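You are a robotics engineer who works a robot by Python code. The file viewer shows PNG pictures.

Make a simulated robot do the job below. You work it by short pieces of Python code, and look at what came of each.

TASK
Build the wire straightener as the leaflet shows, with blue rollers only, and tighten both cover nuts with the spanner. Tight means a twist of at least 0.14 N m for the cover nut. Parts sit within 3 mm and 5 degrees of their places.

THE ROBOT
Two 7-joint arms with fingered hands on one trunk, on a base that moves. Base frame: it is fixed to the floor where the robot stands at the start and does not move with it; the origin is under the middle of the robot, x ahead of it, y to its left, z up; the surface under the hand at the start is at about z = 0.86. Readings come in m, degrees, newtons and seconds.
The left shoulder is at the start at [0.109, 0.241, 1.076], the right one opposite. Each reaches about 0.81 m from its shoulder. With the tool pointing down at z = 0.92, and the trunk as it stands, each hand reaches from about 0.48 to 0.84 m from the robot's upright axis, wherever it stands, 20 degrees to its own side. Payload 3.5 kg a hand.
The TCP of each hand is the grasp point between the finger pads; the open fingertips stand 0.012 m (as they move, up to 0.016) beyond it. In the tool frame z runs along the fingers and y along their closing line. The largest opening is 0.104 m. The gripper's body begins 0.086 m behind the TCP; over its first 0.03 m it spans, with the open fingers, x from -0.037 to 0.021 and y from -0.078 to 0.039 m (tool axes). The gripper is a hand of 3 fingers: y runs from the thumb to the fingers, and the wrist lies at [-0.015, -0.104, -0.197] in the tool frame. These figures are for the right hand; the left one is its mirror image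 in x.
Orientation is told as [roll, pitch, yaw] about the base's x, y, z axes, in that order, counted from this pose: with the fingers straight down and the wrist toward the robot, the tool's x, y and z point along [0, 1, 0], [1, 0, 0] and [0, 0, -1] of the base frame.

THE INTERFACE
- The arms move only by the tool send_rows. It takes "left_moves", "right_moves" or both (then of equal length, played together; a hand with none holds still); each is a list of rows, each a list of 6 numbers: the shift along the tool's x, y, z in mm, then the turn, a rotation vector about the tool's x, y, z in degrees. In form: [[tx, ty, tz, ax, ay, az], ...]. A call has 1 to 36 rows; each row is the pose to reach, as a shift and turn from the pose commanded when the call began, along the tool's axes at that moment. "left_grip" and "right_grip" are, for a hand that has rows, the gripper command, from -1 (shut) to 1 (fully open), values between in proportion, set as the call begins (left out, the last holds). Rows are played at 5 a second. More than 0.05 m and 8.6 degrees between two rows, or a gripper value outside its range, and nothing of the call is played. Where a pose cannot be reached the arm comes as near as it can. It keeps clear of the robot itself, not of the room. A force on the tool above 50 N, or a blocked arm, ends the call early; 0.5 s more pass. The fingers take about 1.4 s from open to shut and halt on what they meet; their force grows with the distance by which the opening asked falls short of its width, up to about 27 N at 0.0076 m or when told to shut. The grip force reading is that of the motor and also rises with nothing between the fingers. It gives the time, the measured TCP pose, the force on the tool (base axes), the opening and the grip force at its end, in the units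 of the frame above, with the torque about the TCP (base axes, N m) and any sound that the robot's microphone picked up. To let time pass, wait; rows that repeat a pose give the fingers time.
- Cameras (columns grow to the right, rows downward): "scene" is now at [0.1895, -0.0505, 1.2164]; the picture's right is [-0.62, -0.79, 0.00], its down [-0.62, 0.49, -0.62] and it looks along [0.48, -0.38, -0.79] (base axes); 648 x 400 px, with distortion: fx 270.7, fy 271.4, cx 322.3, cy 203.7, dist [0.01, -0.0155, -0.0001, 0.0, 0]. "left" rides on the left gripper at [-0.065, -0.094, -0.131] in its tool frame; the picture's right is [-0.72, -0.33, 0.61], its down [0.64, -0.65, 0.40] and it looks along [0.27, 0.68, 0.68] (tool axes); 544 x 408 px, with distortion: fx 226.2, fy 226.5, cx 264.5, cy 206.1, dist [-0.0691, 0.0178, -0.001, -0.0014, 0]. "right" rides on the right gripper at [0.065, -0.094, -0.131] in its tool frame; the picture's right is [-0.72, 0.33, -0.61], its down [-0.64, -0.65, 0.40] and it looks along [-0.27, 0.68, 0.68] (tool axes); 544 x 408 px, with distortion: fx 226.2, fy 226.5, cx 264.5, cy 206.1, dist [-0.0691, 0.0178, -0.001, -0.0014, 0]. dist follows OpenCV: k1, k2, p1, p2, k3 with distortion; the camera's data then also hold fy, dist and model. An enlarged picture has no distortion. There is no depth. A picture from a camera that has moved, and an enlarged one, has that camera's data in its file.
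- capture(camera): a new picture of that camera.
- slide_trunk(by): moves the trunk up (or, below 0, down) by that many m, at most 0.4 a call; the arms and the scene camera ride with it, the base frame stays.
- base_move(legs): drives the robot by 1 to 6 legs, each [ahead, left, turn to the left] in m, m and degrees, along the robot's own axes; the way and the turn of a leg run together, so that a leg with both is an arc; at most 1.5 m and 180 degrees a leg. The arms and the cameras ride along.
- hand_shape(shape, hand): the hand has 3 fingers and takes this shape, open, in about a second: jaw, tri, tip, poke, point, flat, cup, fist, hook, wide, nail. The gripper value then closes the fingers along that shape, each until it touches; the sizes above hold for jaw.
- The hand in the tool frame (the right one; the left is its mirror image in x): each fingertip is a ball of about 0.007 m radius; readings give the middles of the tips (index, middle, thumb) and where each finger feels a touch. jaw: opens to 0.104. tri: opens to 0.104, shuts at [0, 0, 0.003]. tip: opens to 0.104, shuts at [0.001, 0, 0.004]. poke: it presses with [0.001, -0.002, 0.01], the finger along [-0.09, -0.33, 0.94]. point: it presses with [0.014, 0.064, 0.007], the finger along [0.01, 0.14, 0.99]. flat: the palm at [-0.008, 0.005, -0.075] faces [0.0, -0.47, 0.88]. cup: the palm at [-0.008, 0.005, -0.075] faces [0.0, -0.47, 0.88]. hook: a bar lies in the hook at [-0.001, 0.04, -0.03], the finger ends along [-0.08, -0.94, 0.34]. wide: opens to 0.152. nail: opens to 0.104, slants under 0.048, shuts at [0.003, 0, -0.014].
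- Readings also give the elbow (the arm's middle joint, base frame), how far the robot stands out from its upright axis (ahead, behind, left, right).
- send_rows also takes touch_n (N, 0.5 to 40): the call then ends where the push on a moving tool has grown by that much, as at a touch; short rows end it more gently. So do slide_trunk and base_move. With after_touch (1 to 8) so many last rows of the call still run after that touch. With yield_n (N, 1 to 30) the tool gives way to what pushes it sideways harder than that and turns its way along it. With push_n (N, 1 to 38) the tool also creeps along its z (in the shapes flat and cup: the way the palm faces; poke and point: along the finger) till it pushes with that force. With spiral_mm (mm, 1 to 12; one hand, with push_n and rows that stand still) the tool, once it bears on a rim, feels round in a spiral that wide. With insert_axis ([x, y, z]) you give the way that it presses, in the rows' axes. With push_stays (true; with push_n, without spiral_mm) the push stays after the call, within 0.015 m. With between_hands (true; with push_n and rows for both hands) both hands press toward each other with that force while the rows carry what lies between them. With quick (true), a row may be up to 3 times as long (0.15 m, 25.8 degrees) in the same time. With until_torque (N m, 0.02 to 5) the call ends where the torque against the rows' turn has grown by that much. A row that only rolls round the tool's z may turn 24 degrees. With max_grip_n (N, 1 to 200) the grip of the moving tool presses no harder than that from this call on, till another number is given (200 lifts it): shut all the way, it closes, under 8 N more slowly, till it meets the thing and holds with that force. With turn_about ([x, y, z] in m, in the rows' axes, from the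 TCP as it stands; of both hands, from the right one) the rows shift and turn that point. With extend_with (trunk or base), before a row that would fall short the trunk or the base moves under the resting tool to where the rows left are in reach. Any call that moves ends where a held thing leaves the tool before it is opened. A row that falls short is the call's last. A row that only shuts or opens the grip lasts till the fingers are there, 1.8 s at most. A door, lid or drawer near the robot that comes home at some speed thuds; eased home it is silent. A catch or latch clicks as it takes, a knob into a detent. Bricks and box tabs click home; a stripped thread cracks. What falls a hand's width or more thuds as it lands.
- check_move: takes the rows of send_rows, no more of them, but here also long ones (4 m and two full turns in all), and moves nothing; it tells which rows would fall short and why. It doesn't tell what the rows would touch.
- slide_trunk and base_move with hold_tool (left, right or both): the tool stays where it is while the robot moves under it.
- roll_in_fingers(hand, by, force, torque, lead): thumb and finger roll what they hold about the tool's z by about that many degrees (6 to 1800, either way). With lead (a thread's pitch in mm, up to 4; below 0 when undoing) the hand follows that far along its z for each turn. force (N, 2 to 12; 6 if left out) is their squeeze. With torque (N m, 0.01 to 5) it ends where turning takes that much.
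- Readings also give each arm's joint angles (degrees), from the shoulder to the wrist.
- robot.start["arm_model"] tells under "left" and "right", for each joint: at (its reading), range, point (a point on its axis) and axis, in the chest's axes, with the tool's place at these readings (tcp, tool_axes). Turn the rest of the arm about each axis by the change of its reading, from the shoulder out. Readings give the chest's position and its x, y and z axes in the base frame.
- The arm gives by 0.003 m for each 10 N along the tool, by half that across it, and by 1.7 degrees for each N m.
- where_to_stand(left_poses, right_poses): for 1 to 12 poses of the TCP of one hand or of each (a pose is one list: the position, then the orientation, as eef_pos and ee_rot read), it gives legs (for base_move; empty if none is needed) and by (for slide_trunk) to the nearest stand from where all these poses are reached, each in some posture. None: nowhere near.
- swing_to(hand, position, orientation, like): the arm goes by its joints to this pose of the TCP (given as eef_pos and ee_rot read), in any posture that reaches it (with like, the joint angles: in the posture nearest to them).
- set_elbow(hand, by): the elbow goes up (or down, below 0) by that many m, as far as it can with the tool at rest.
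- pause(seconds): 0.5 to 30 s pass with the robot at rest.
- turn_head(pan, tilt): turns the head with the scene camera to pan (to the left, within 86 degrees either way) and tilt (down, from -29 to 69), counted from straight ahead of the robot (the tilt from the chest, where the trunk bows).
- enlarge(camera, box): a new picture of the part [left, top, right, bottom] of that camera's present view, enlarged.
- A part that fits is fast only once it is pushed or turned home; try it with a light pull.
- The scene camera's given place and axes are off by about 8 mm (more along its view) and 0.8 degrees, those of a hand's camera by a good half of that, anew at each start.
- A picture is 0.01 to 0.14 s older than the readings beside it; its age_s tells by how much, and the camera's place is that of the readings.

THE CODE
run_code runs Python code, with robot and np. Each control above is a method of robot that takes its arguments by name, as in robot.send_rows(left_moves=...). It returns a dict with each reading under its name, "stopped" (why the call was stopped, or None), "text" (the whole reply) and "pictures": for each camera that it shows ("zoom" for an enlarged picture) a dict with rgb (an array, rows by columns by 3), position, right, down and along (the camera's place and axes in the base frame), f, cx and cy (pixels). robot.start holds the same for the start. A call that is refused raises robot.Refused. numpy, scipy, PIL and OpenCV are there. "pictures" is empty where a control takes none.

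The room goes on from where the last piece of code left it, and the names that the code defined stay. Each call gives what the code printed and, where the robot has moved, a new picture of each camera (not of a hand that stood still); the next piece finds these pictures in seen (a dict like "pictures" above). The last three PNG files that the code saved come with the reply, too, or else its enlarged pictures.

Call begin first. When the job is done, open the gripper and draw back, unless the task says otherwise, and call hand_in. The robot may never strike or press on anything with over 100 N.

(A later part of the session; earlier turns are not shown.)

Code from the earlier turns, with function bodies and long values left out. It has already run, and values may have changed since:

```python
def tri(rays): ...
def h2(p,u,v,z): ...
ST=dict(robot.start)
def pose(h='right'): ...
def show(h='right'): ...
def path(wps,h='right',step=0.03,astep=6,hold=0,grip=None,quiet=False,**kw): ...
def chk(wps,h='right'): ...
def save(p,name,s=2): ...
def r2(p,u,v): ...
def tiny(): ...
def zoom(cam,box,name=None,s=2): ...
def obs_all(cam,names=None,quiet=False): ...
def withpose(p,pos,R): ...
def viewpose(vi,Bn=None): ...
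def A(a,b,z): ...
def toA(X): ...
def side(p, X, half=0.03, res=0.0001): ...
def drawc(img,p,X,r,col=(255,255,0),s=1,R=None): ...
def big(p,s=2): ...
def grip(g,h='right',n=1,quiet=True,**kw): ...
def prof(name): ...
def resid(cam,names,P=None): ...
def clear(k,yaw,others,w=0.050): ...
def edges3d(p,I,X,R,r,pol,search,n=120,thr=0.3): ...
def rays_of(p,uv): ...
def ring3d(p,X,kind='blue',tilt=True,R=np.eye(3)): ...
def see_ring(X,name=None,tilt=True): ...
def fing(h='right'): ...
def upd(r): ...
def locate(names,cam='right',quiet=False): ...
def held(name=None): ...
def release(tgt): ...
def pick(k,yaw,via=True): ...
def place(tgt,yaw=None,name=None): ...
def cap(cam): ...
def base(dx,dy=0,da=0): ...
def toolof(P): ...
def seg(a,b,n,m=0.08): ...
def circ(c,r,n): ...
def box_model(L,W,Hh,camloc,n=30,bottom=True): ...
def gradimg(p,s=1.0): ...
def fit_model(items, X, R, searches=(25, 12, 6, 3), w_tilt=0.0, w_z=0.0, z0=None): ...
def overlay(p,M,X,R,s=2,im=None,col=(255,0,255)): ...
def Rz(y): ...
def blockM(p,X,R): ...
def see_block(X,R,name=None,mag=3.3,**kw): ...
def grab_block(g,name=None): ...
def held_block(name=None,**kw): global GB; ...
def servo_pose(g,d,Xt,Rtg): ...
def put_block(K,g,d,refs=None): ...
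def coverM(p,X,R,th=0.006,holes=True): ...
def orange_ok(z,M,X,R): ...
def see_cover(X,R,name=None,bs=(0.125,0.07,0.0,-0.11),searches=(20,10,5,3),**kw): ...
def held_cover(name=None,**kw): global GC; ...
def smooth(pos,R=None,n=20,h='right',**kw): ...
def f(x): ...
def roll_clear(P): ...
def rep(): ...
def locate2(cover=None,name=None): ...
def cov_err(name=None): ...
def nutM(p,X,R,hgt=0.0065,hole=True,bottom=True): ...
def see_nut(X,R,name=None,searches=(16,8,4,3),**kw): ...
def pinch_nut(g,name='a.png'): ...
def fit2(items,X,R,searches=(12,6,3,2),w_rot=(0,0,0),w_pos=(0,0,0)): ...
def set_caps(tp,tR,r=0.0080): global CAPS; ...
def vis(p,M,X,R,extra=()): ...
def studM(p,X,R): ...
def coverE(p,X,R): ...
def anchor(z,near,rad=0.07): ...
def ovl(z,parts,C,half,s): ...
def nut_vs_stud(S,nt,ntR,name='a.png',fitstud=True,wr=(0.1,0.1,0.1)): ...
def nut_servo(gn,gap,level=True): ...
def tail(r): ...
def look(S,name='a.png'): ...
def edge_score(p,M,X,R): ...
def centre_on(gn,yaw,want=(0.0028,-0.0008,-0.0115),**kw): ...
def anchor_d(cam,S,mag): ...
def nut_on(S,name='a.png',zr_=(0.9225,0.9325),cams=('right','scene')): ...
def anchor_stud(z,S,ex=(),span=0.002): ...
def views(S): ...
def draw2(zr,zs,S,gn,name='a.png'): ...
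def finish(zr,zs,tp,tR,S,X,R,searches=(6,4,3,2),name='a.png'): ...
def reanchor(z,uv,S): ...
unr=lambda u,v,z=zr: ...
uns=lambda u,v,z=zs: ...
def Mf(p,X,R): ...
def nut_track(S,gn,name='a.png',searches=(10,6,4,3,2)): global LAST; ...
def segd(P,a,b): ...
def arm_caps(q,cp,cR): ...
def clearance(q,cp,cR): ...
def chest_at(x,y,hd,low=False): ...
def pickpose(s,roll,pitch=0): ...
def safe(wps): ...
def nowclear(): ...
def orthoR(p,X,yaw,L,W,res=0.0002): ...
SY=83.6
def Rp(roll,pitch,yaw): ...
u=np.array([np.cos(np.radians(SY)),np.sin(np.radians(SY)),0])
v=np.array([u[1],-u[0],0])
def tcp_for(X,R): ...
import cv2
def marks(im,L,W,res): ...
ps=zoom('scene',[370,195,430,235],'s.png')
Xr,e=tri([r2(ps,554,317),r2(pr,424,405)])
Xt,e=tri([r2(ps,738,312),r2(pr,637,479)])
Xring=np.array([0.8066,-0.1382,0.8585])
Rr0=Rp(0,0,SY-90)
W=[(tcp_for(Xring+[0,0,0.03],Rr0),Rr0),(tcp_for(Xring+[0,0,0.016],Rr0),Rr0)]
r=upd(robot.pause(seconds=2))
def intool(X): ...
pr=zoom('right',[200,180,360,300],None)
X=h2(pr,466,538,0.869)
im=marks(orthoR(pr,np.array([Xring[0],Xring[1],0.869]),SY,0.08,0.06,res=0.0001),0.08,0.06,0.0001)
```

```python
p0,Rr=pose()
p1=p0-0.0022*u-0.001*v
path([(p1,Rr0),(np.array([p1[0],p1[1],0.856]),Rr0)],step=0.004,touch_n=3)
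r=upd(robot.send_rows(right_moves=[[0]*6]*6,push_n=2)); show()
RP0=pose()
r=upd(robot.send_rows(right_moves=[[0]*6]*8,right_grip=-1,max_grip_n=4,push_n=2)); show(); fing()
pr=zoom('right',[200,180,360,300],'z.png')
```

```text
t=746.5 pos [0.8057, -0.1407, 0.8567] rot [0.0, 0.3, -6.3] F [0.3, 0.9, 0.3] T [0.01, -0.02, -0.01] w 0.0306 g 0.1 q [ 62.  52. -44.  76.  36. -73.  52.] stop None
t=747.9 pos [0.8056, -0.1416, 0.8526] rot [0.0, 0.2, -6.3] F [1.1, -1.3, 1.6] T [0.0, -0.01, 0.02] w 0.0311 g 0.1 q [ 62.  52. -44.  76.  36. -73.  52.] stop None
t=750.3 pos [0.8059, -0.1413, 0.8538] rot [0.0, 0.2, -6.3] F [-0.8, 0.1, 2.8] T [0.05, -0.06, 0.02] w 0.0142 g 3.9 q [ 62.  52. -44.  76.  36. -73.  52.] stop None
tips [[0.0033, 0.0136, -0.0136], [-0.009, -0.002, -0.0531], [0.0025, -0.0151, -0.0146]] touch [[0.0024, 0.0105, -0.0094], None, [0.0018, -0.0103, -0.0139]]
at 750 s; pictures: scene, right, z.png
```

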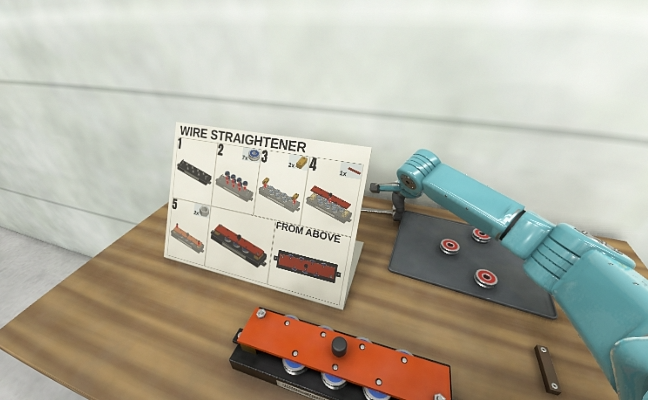

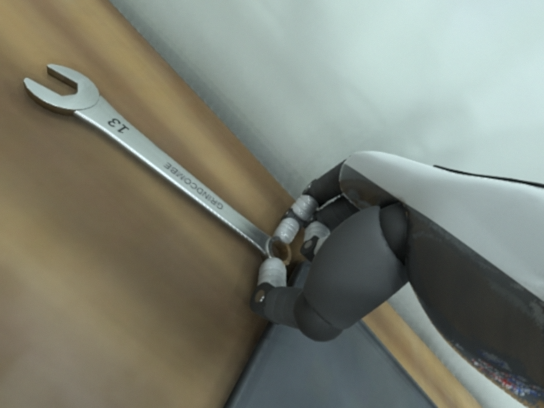

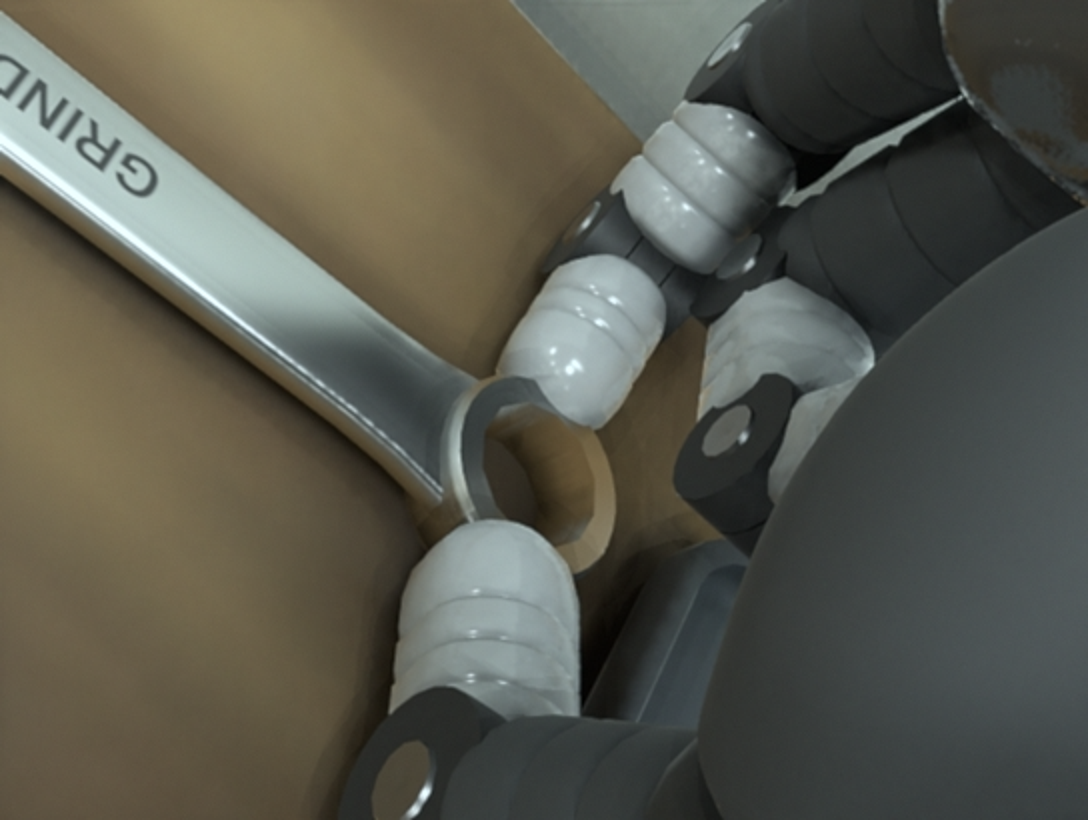

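```python
pA,_=pose()
path([(np.array([pA[0],pA[1],0.8665]),Rr0)],step=0.004); fing()
ps=zoom('scene',[365,192,425,232],'s.png')
pr=zoom('right',[0,30,380,315],'z.png')
```

```text
t=751.6 pos [0.8067, -0.1414, 0.8641] rot [-0.1, -0.2, -6.4] F [0.2, -0.6, -0.8] T [-0.03, 0.0, 0.02] w 0.0141 g 3.8 q [ 62.  52. -44.  77.  36. -74.  52.] stop None
tips [[0.0029, 0.0137, -0.0128], [-0.009, -0.002, -0.0531], [0.0025, -0.0151, -0.0146]] touch [[0.0017, 0.0095, -0.0119], None, [0.0014, -0.0098, -0.0147]]
at 752 s; pictures: scene, right, s.png, z.png
```

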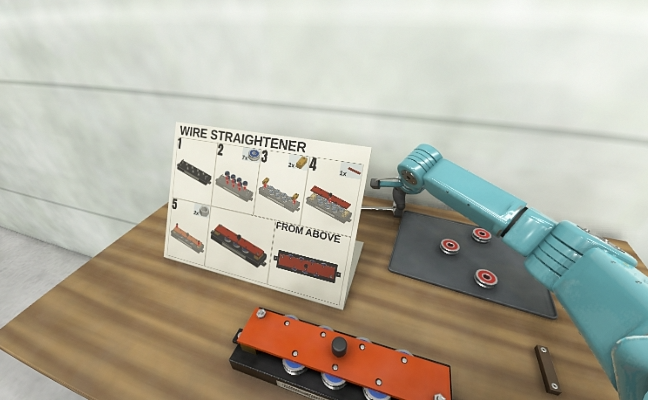

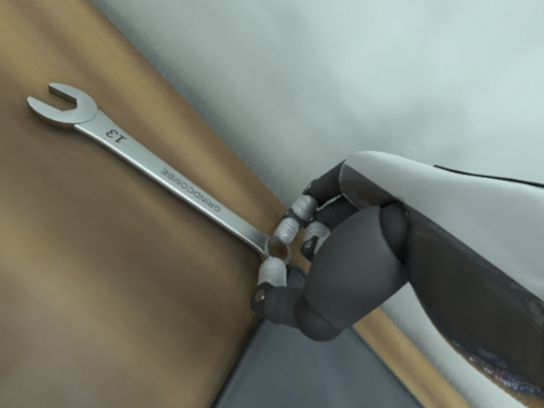

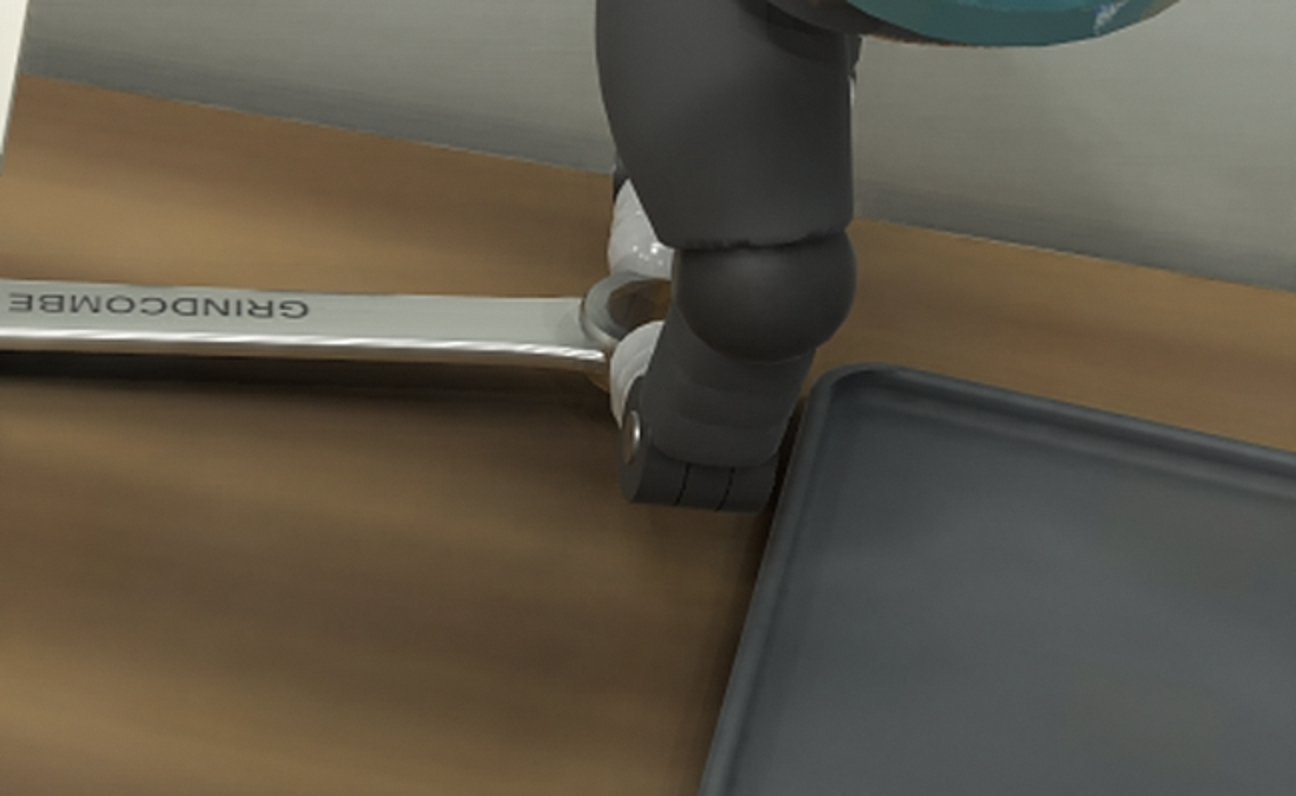

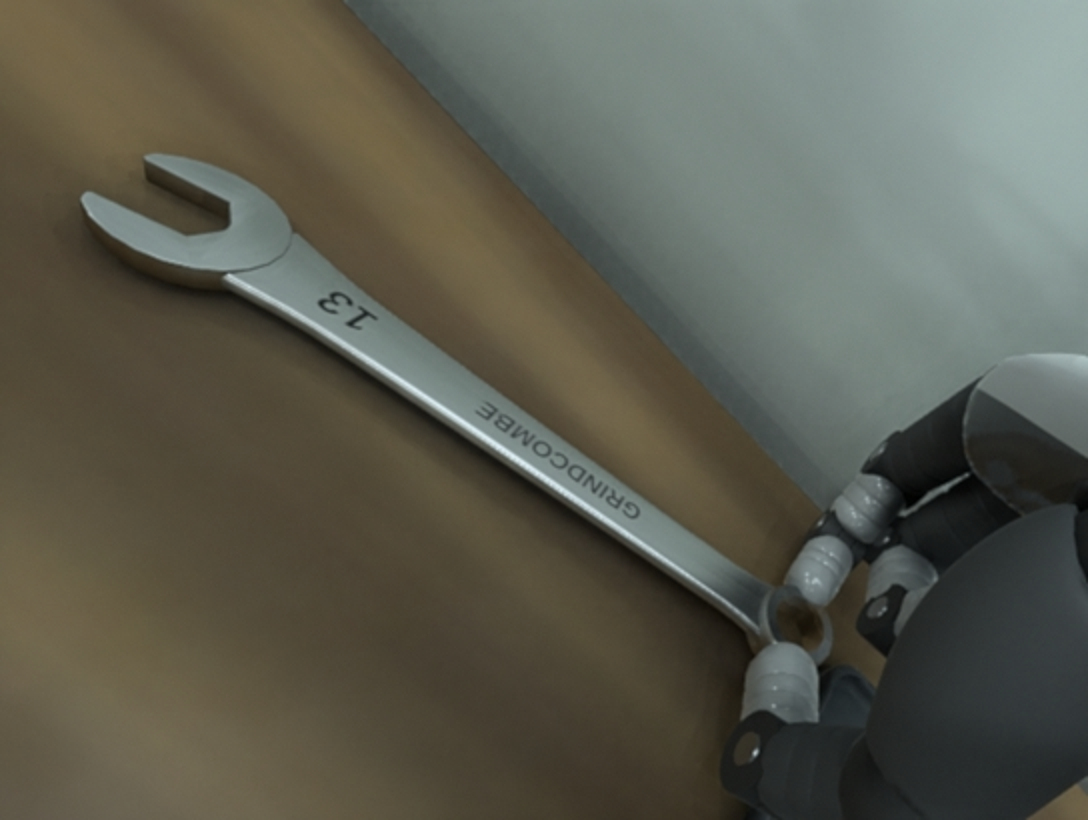

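```python
d=A(398,-118,0)-A(437,-43,0)
pB=np.array([pA[0],pA[1],0.868])
path([(pB,Rr0),(pB+d,Rr0)],step=0.01,touch_n=3); fing()
p0,_=pose()
if np.linalg.norm((p0-pB-d)[:2])<0.004:
    path([(pB+d-[0,0,0.008],Rr0)],step=0.002,touch_n=2); fing()
ps=zoom('scene',[365,192,445,247],'s.png')
pr=zoom('right',[0,30,380,315],'z.png')
```

```text
t=755.5 pos [0.7501, -0.2062, 0.8683] rot [0.0, 0.2, -6.4] F [0.6, -0.8, -0.5] T [0.02, -0.01, -0.02] w 0.0142 g 4.1 q [ 49.  70. -39.  96.  44. -72.  59.] stop None
tips [[0.0026, 0.0141, -0.0137], [-0.009, -0.0028, -0.0558], [0.0026, -0.0162, -0.0156]] touch [[0.0017, 0.0094, -0.0123], None, [0.0025, -0.01, -0.0144]]
t=756.9 pos [0.7504, -0.2037, 0.861] rot [0.1, -0.2, -6.5] F [0.2, -0.2, -0.4] T [0.0, 0.0, 0.0] w 0.0142 g 3.8 q [ 48.  69. -39.  96.  42. -71.  60.] stop None
tips [[0.0026, 0.0141, -0.0137], [-0.009, -0.0028, -0.0558], [0.0026, -0.0162, -0.0156]] touch [[0.0014, 0.0098, -0.0117], None, [0.001, -0.0104, -0.0136]]
at 757 s; pictures: scene, right, s.png, z.png
```

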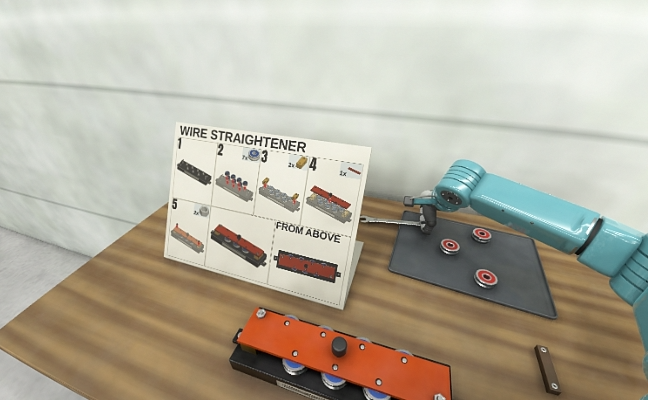

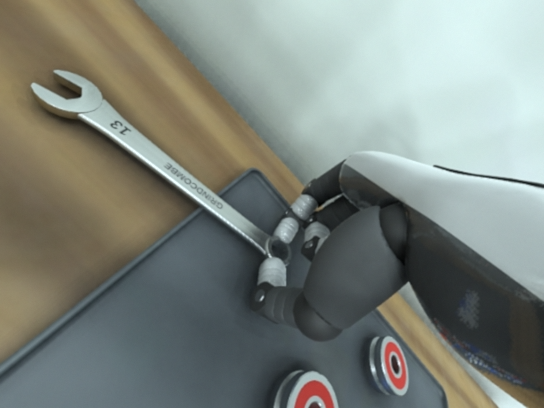

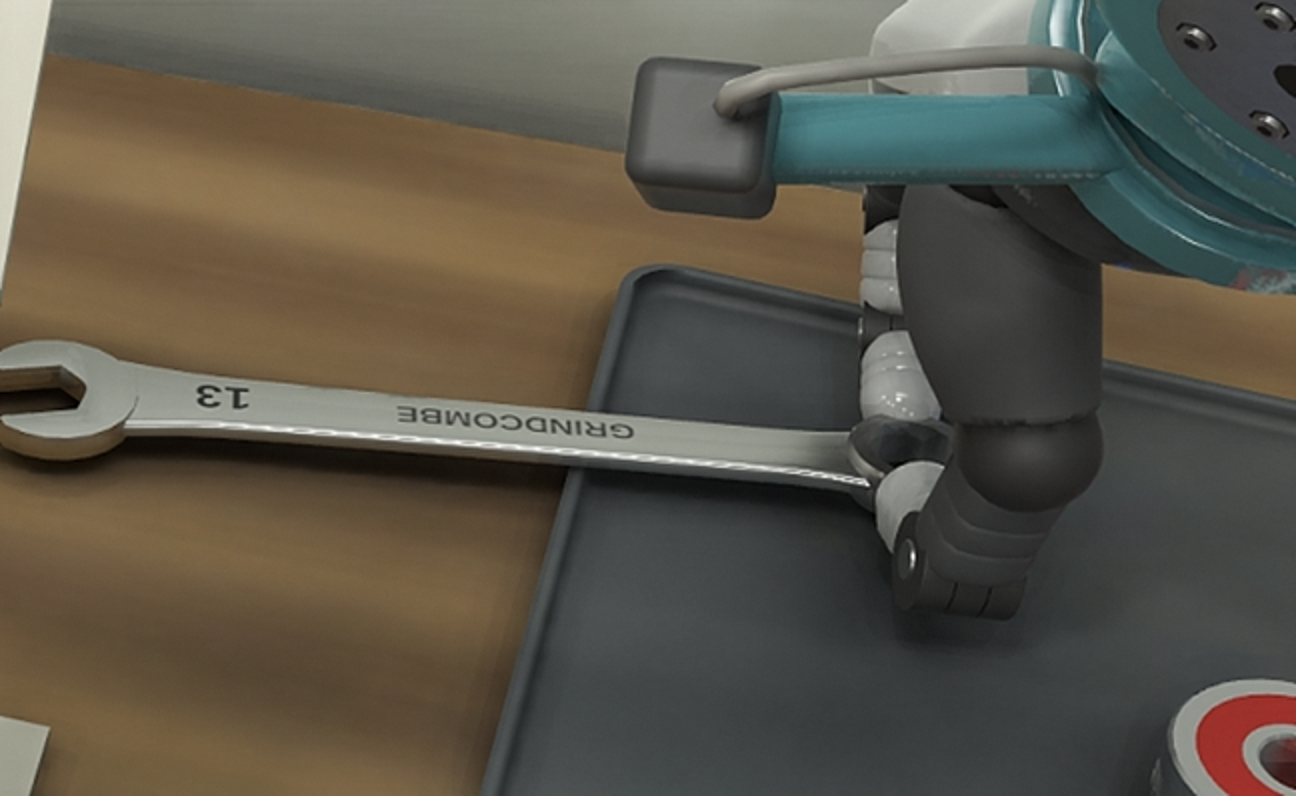

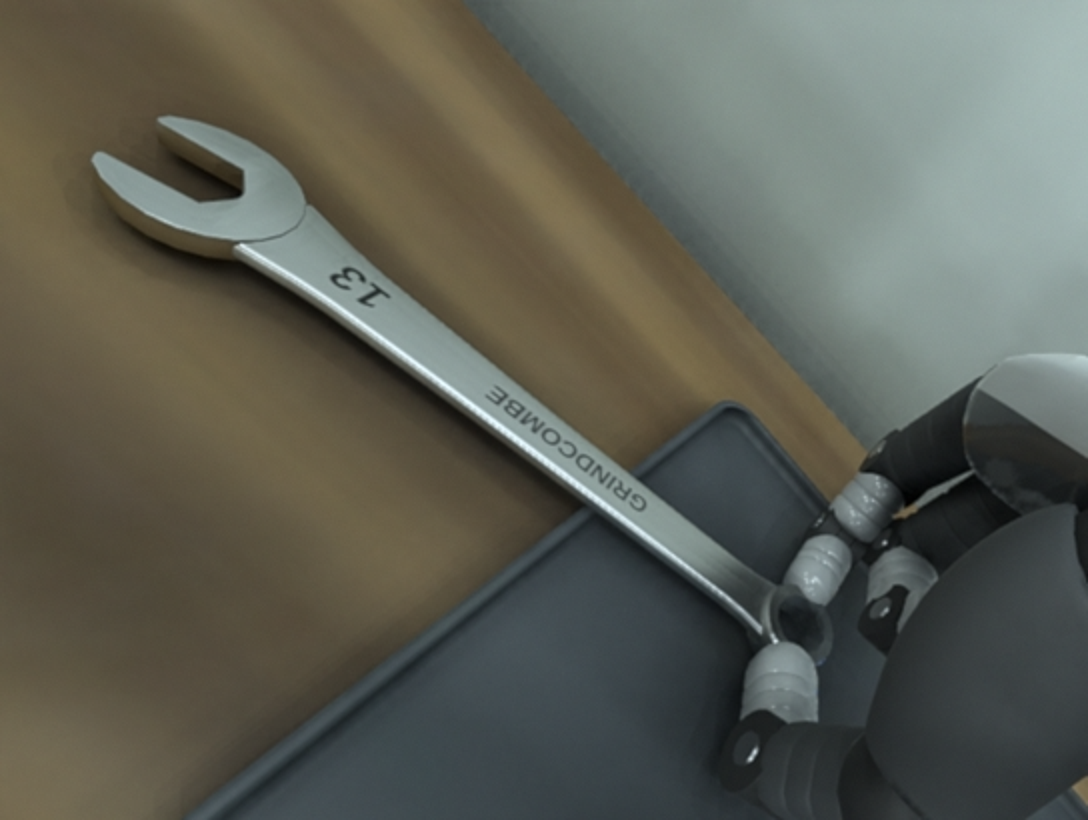

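```python
p0,_=pose()
path([(p0-[0,0,0.002],Rr0)],step=0.002,touch_n=2)
grip(-0.36,n=5); fing()
p0,_=pose()
path([(p0+[0,0,0.02],Rr0),(p0+[0,0,0.04]-0.02*u,Rr0)],step=0.01)
ps=zoom('scene',[355,192,435,247],'s.png')
pr=zoom('right',[0,80,300,305],'z.png')
```

```text
t=757.5 pos [0.7501, -0.2024, 0.8584] rot [0.1, 0.3, -6.3] F [-0.2, -1.7, -0.3] T [-0.01, 0.0, -0.02] w 0.0142 g 4.1 q [ 48.  69. -39.  95.  43. -71.  59.] stop None
tips [[0.0018, 0.0234, -0.0133], [-0.0094, -0.0036, -0.0487], [0.0012, -0.0247, -0.0154]] touch None
t=760.8 pos [0.7473, -0.2231, 0.8983] rot [0.1, -0.2, -6.4] F [-0.2, -0.5, -0.3] T [0.02, -0.01, -0.02] w 0.0334 g 0.1 q [ 49.  74. -36.  98.  48. -73.  57.] stop None
at 761 s; pictures: scene, right, s.png, z.png
```

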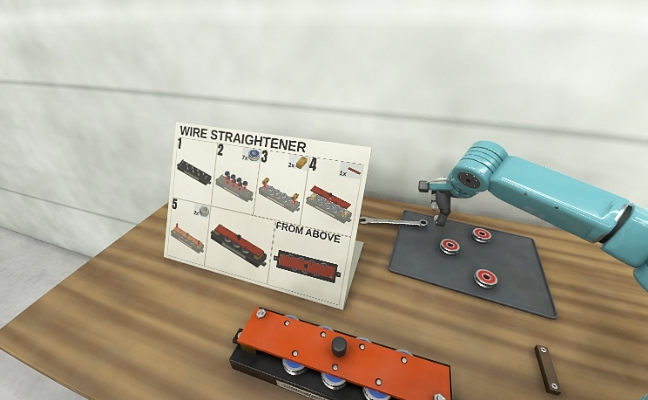

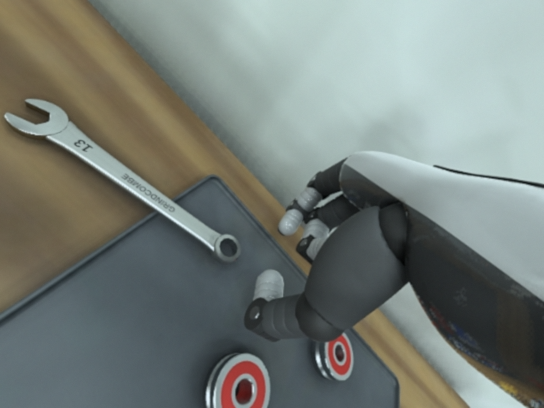

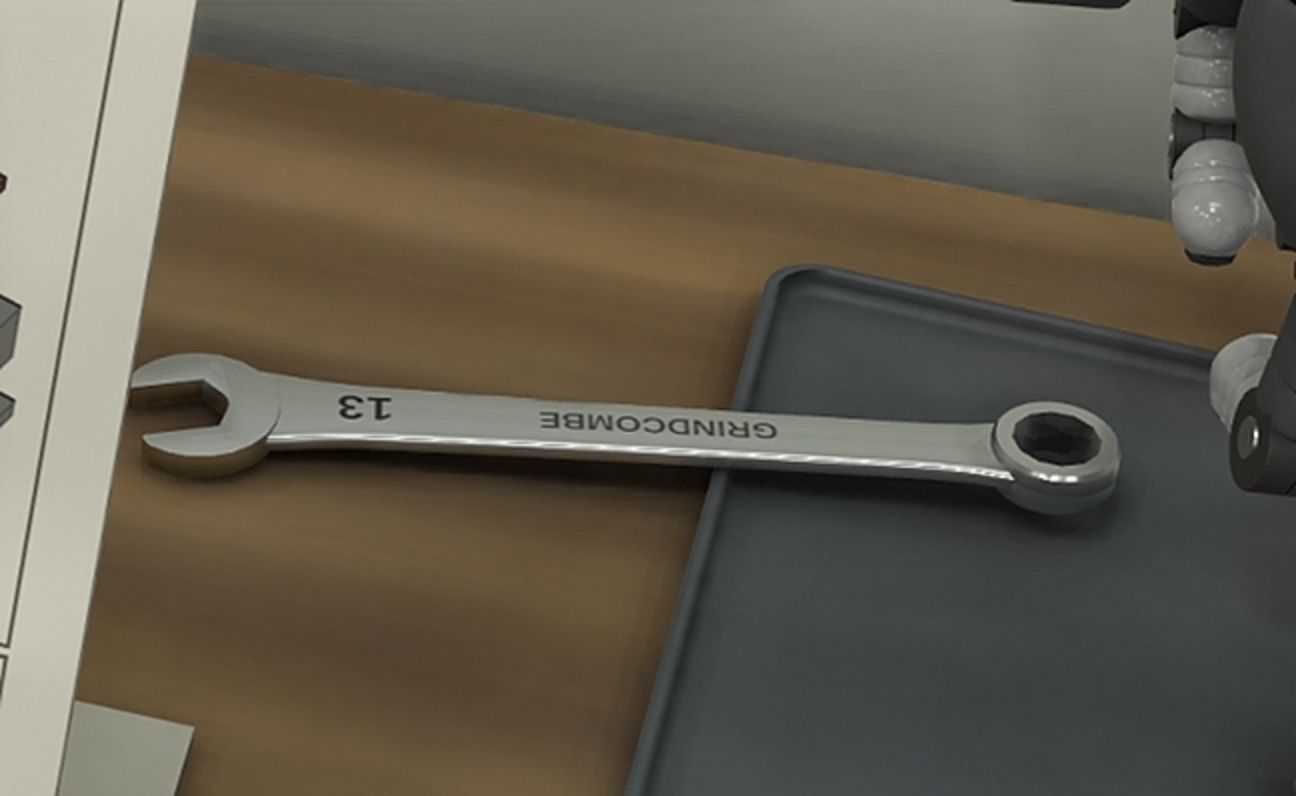

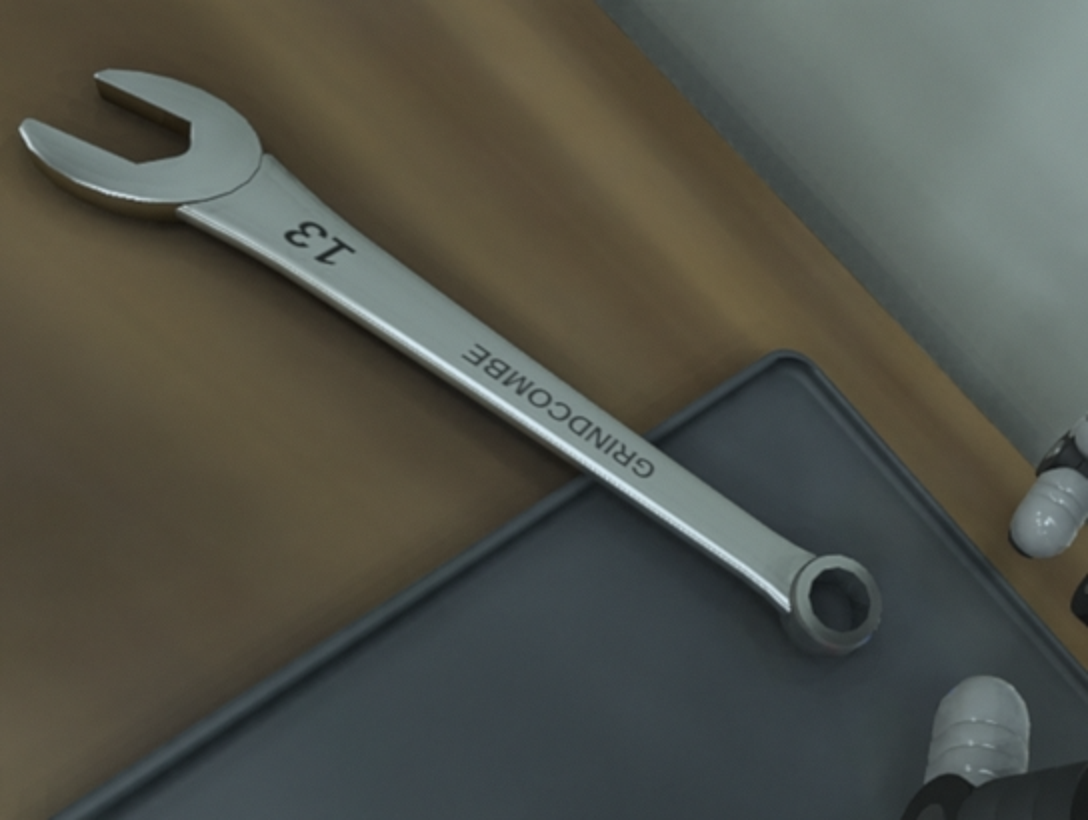

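```python
pts={'ring':((1057,438),(839,598)),'jawL':((221,425),(136,163)),'jawR':((203,380),(191,122)),'tipL':((145,435),(32,119)),'B':((574,421),(497,370)),'G':((766,431),(643,469)),'3':((351,407),(302,233))}
TP={}
for k,(a,b) in pts.items():
    X,e=tri([r2(ps,*a),r2(pr,*b)]); TP[k]=X; print(k,np.round(X,4),np.round(toA(X)[:2],1),np.round(e[0]*1e3,1))
d=TP['3']-TP['G']; print('heading',np.degrees(np.arctan2(d[1],d[0])),'slope',np.degrees(np.arctan2(d[2],np.hypot(*d[:2]))))
d=TP['3']-TP['ring']; print('heading',np.degrees(np.arctan2(d[1],d[0])))
print('B-ring',np.linalg.norm((TP['B']-TP['ring'])[:2]))
print('jaw mid - ring',np.linalg.norm(((TP['jawL']+TP['jawR'])/2-TP['ring'])[:2]),'jaw w',np.linalg.norm(TP['jawL']-TP['jawR']))
tiny()
```

```text
ring [ 0.7484 -0.1992  0.8803] [ 395.  -115.3] 0.2
jawL [ 0.7566 -0.0557  0.8673] [369.7  26.2] 0.1
jawR [ 0.7701 -0.0532  0.8666] [382.4  31.8] 0.2
tipL [ 0.7544 -0.0421  0.8658] [364.5  38.9] 0.2
B [ 0.7571 -0.1185  0.8716] [384.8 -34.8] 0.4
G [ 0.7535 -0.1512  0.8746] [388.9 -67.5] 0.2
3 [ 0.7612 -0.0792  0.8692] [379.7   4.4] 0.2
heading 83.90638862262662 slope -4.265201256168523
heading 83.92182408790562
B-ring 0.08119341526479945
jaw mid - ring 0.14559136690581193 jaw w 0.013816349139348372
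at 761 s; pictures: t.png
```

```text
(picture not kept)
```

```python
p0,_=pose()
path([(p0+[0,0,0.035]-0.01*v,Rr0)],step=0.02,quiet=True)
upd(robot.hand_shape(shape='jaw',hand='right'))
grip(-0.42,n=6,max_grip_n=10); fing()
SY=83.9; u=np.array([np.cos(np.radians(SY)),np.sin(np.radians(SY)),0]); v=np.array([u[1],-u[0],0])
Rj=Rp(-4.3,0,SY-90)
XB=TP['B']-[0,0,0.0022]
BC=np.array([-0.001,-0.0005,0.0035])
PG=XB-Rj@BC; print(PG)
W=[(PG+[0,0,0.04]-0.03*u,Rj),(PG+[0,0,0.018],Rj)]
chk(W); safe(W+[(PG,Rj)]); path(W,step=0.015,touch_n=4); fing()
pr=zoom('right',[100,110,380,320],'z.png')
im=marks(orthoR(pr,TP['B'],SY,0.2,0.05,res=0.00015),0.2,0.05,0.00015); save(im,'o.png',1)
print(np.round(intool(TP['B'])*1e3,1))
```

```text
tips [[0.0064, 0.0216, 0.0042], [-0.0111, 0.0217, 0.0042], [0.0, -0.0229, 0.0029]] touch None
[ 0.7578 -0.1173  0.8728]
every row is in reach
right fingertips at the last pose, as now bent (base frame): [[0.78, -0.115, 0.885], [0.778, -0.132, 0.886], [0.734, -0.116, 0.886]]
leaflet clearance 15 cam
t=770.4 pos [0.7574, -0.1177, 0.8886] rot [-4.7, 0.3, -5.8] F [0.4, 0.1, -0.8] T [0.01, -0.01, 0.01] w 0.0312 g 0.1 q [ 63.  53. -44.  91.  34. -88.  58.] stop None
tips [[0.0064, 0.0216, 0.0042], [-0.0111, 0.0217, 0.0042], [0.0, -0.0229, 0.0029]] touch None
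[ 0.5 -0.1 17.1]
at 770 s; pictures: scene, right, z.png, o.png
```

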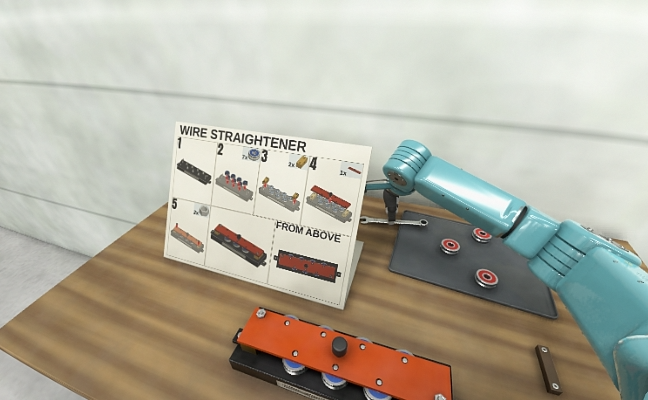

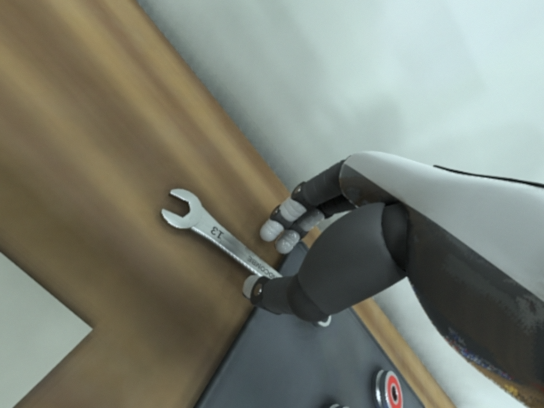

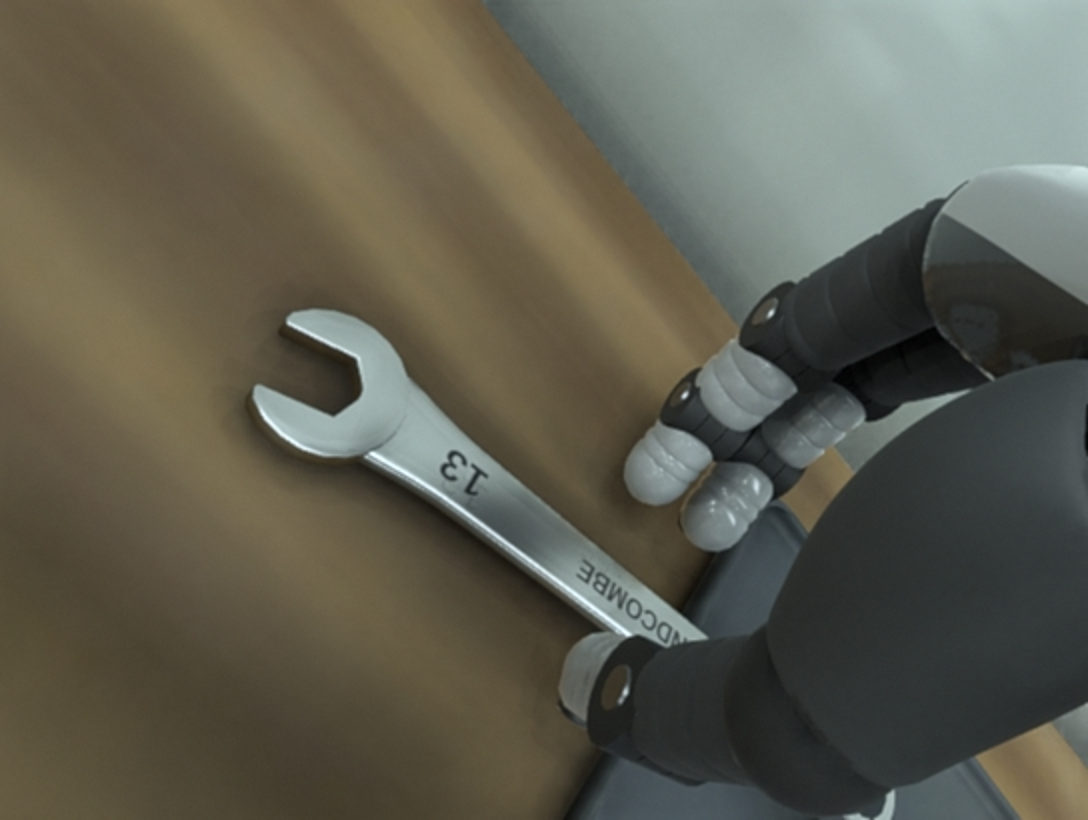

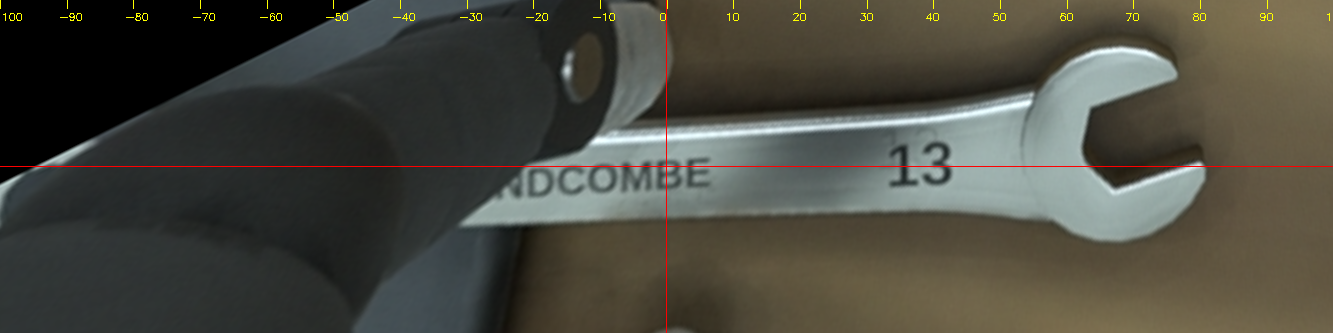

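```python
PG2=PG+0.0005*v; PG2[2]=0.8716
path([(PG2,Rj)],step=0.004,touch_n=3,hold=2)
grip(-1,n=9,max_grip_n=10); show(); fing()
PICKJ=pose()
pr=zoom('right',[100,110,380,320],'z.png')
```

```text
t=772.0 pos [0.7583, -0.1181, 0.8728] rot [-4.0, -0.2, -6.6] F [0.1, 0.6, 1.2] T [0.0, 0.0, 0.0] w 0.0314 g 0.1 q [ 61.  53. -45.  91.  33. -86.  59.] stop None
t=774.8 pos [0.7582, -0.1177, 0.873] rot [-4.0, -0.2, -6.5] F [0.4, 0.3, 1.5] T [0.02, -0.02, 0.01] w 0.0083 g 9.7 q [ 61.  53. -45.  91.  33. -86.  59.] stop None
tips [[0.0053, 0.0095, 0.0038], [-0.0108, 0.0107, 0.0042], [-0.0006, -0.0143, 0.0039]] touch [[0.0058, 0.0049, 0.0046], [-0.0123, 0.0056, 0.0046], [0.0007, -0.009, 0.0031]]
at 775 s; pictures: scene, right, z.png
```

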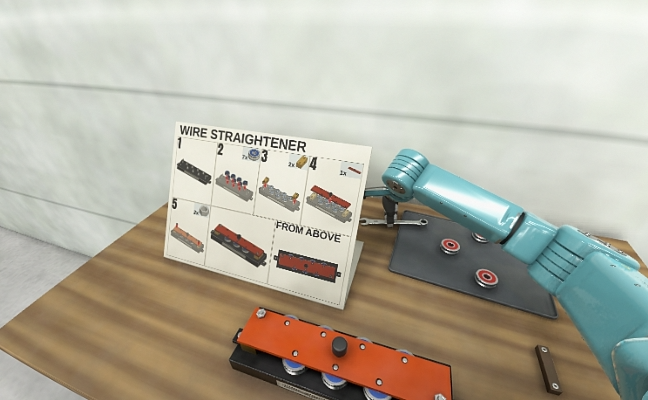

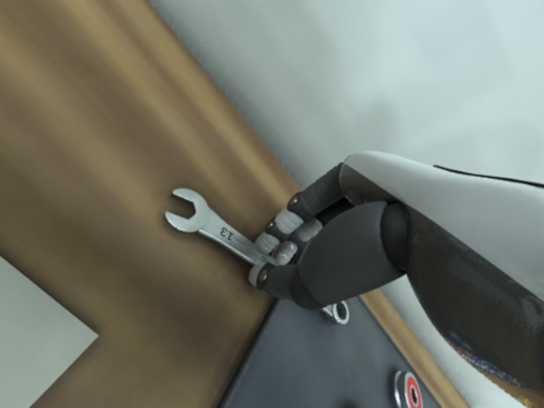

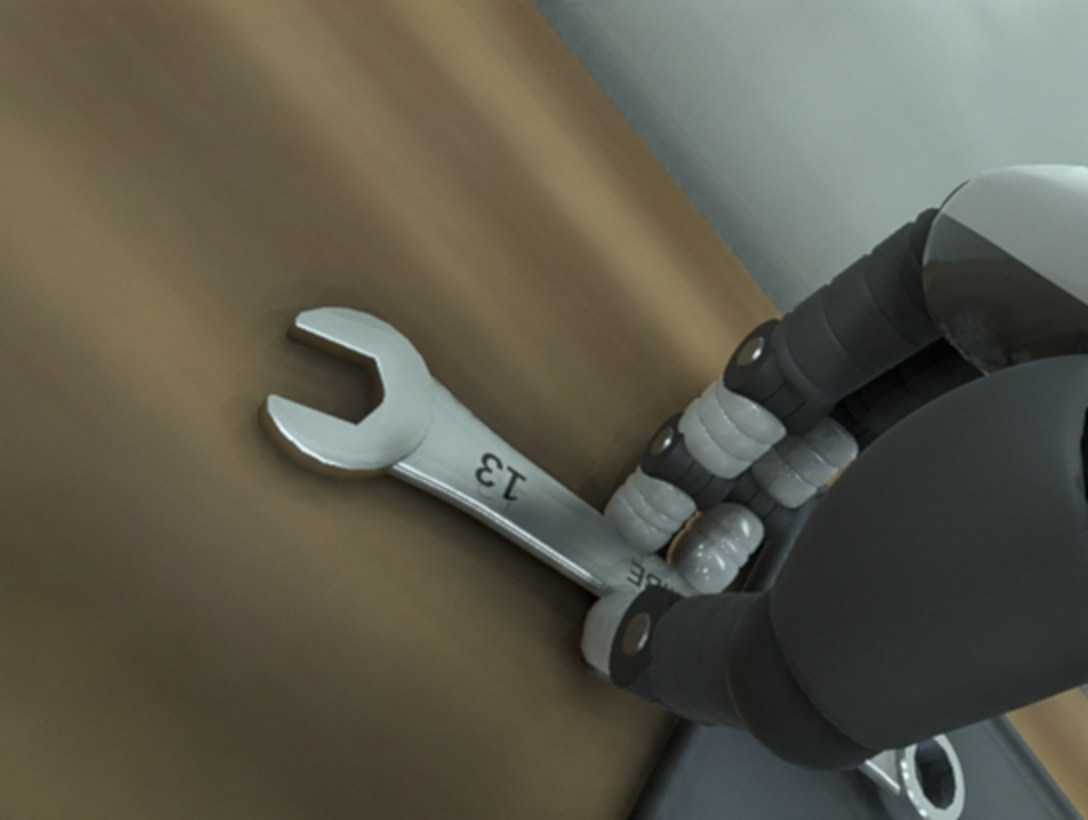

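```python
box=[100,110,380,320]
pa=zoom('right',box,None)
p0,_=pose()
path([(p0+[0,0,0.008]-0.003*u,Rj)],step=0.003); fing()
pb=zoom('right',box,None)
r=upd(robot.pause(seconds=8)); print(r['right_mean force'],r['right_wrist_torque']); fing()
pc=zoom('right',box,None)
def feat(p0,p1,pts,w=14):
    g0=cv2.cvtColor(p0['rgb'],cv2.COLOR_RGB2GRAY).astype(np.float32); g1=cv2.cvtColor(p1['rgb'],cv2.COLOR_RGB2GRAY).astype(np.float32)
    out=[]
    for (x,y) in pts:
        t=g0[y-w:y+w+1,x-w:x+w+1]; S=20
        s=g1[max(y-w-S,0):y+w+S+1,max(x-w-S,0):x+w+S+1]
        m=cv2.matchTemplate(s,t,cv2.TM_CCOEFF_NORMED); j,i=np.unravel_index(m.argmax(),m.shape)
        out.append((i-S,j-S,round(float(m.max()),2)))
    return out
P=[(136,202),(186,182),(179,210),(250,238)]
print(feat(pa,pb,P)); print(feat(pb,pc,P))
save(np.hstack([pa['rgb'][130:410,110:500],pb['rgb'][130:410,110:500],pc['rgb'][130:410,110:500]]),'z.png',1.3)
```

```text
t=775.9 pos [0.7565, -0.1195, 0.8812] rot [-4.6, 0.2, -6.0] F [0.4, 0.1, 2.1] T [0.0, 0.01, -0.01] w 0.006 g 6.5 q [ 62.  54. -44.  91.  34. -87.  58.] stop None
tips [[0.0049, 0.0051, 0.0024], [-0.011, 0.0079, 0.0027], [-0.0003, -0.0058, 0.001]] touch [None, None, [0.0029, -0.0072, 0.0084]]
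[-0.57, 0.79, 3.32] [0.02, 0.04, -0.03]
tips [[0.007, 0.0029, 0.0046], [-0.0106, 0.0011, 0.0031], [-0.0008, -0.0046, 0.0022]] touch None
[(np.int64(-20), np.int64(20), 0.77), (np.int64(-19), np.int64(19), 0.99), (np.int64(-20), np.int64(20), 0.99), (np.int64(-18), np.int64(14), 0.85)]
[(np.int64(-1), np.int64(0), 0.99), (np.int64(1), np.int64(1), 1.0), (np.int64(1), np.int64(1), 0.99), (np.int64(0), np.int64(0), 0.99)]
at 784 s; pictures: scene, right, z.png
```

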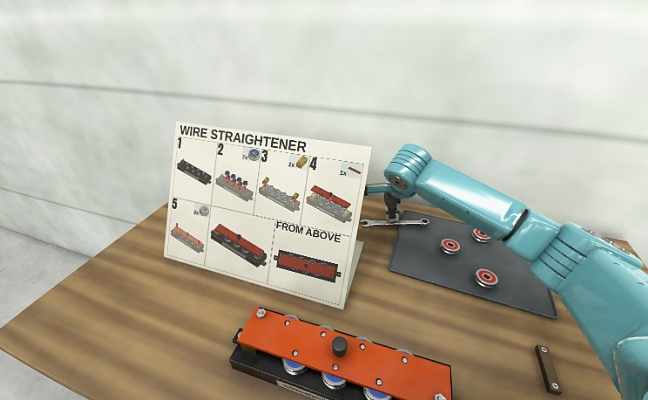

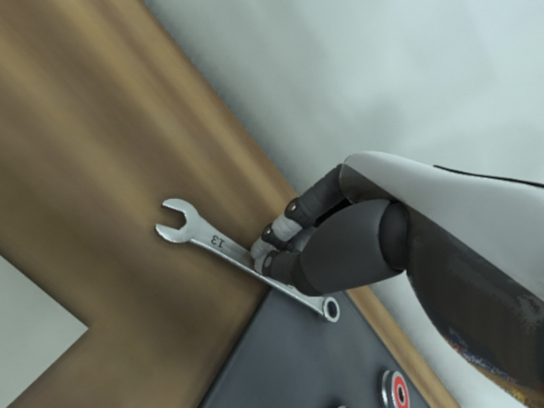

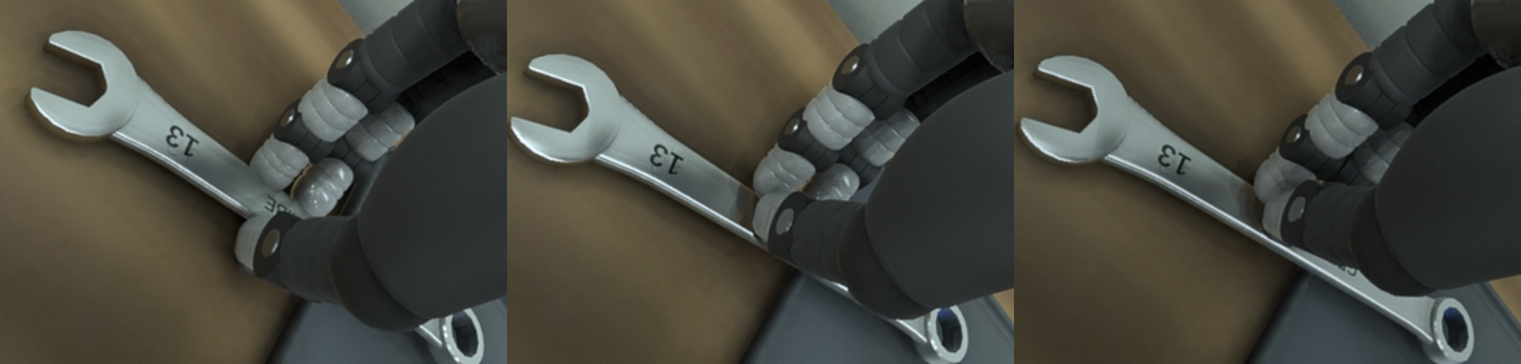

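```python
p0,_=pose()
W=[(p0+[0,0,0.012]-0.004*u,Rj),(p0+[0,0,0.03]-0.10*u,Rr0)]
safe(W); path(W,step=0.01); fing()
ps=zoom('scene',[355,192,435,247],'s.png')
pr=zoom('right',[0,80,300,305],'z.png')
print(ST['left_eef_pos'],ST['left_ee_rot'],ps['position'])
```

```text
leaflet clearance 20 cam
t=784.8 pos [0.7585, -0.1254, 0.8879] rot [-4.7, 0.2, -6.0] F [-0.1, 0.9, 0.3] T [0.02, 0.01, -0.02] w 0.0 g 9.8 q [ 62.  54. -44.  92.  34. -88.  57.] stop stopped in row 3 (right hand): the held thing left the tool; the commanded pose is now the measured one
tips [[0.007, 0.0029, 0.0046], [-0.0106, 0.0011, 0.0031], [-0.0008, -0.0046, 0.0022]] touch None
[0.0748, 0.4507, 1.0395] [-0.4, 0.3, -54.7] [0.1976 0.0122 1.3186]
at 785 s; pictures: scene, right, s.png, z.png
```

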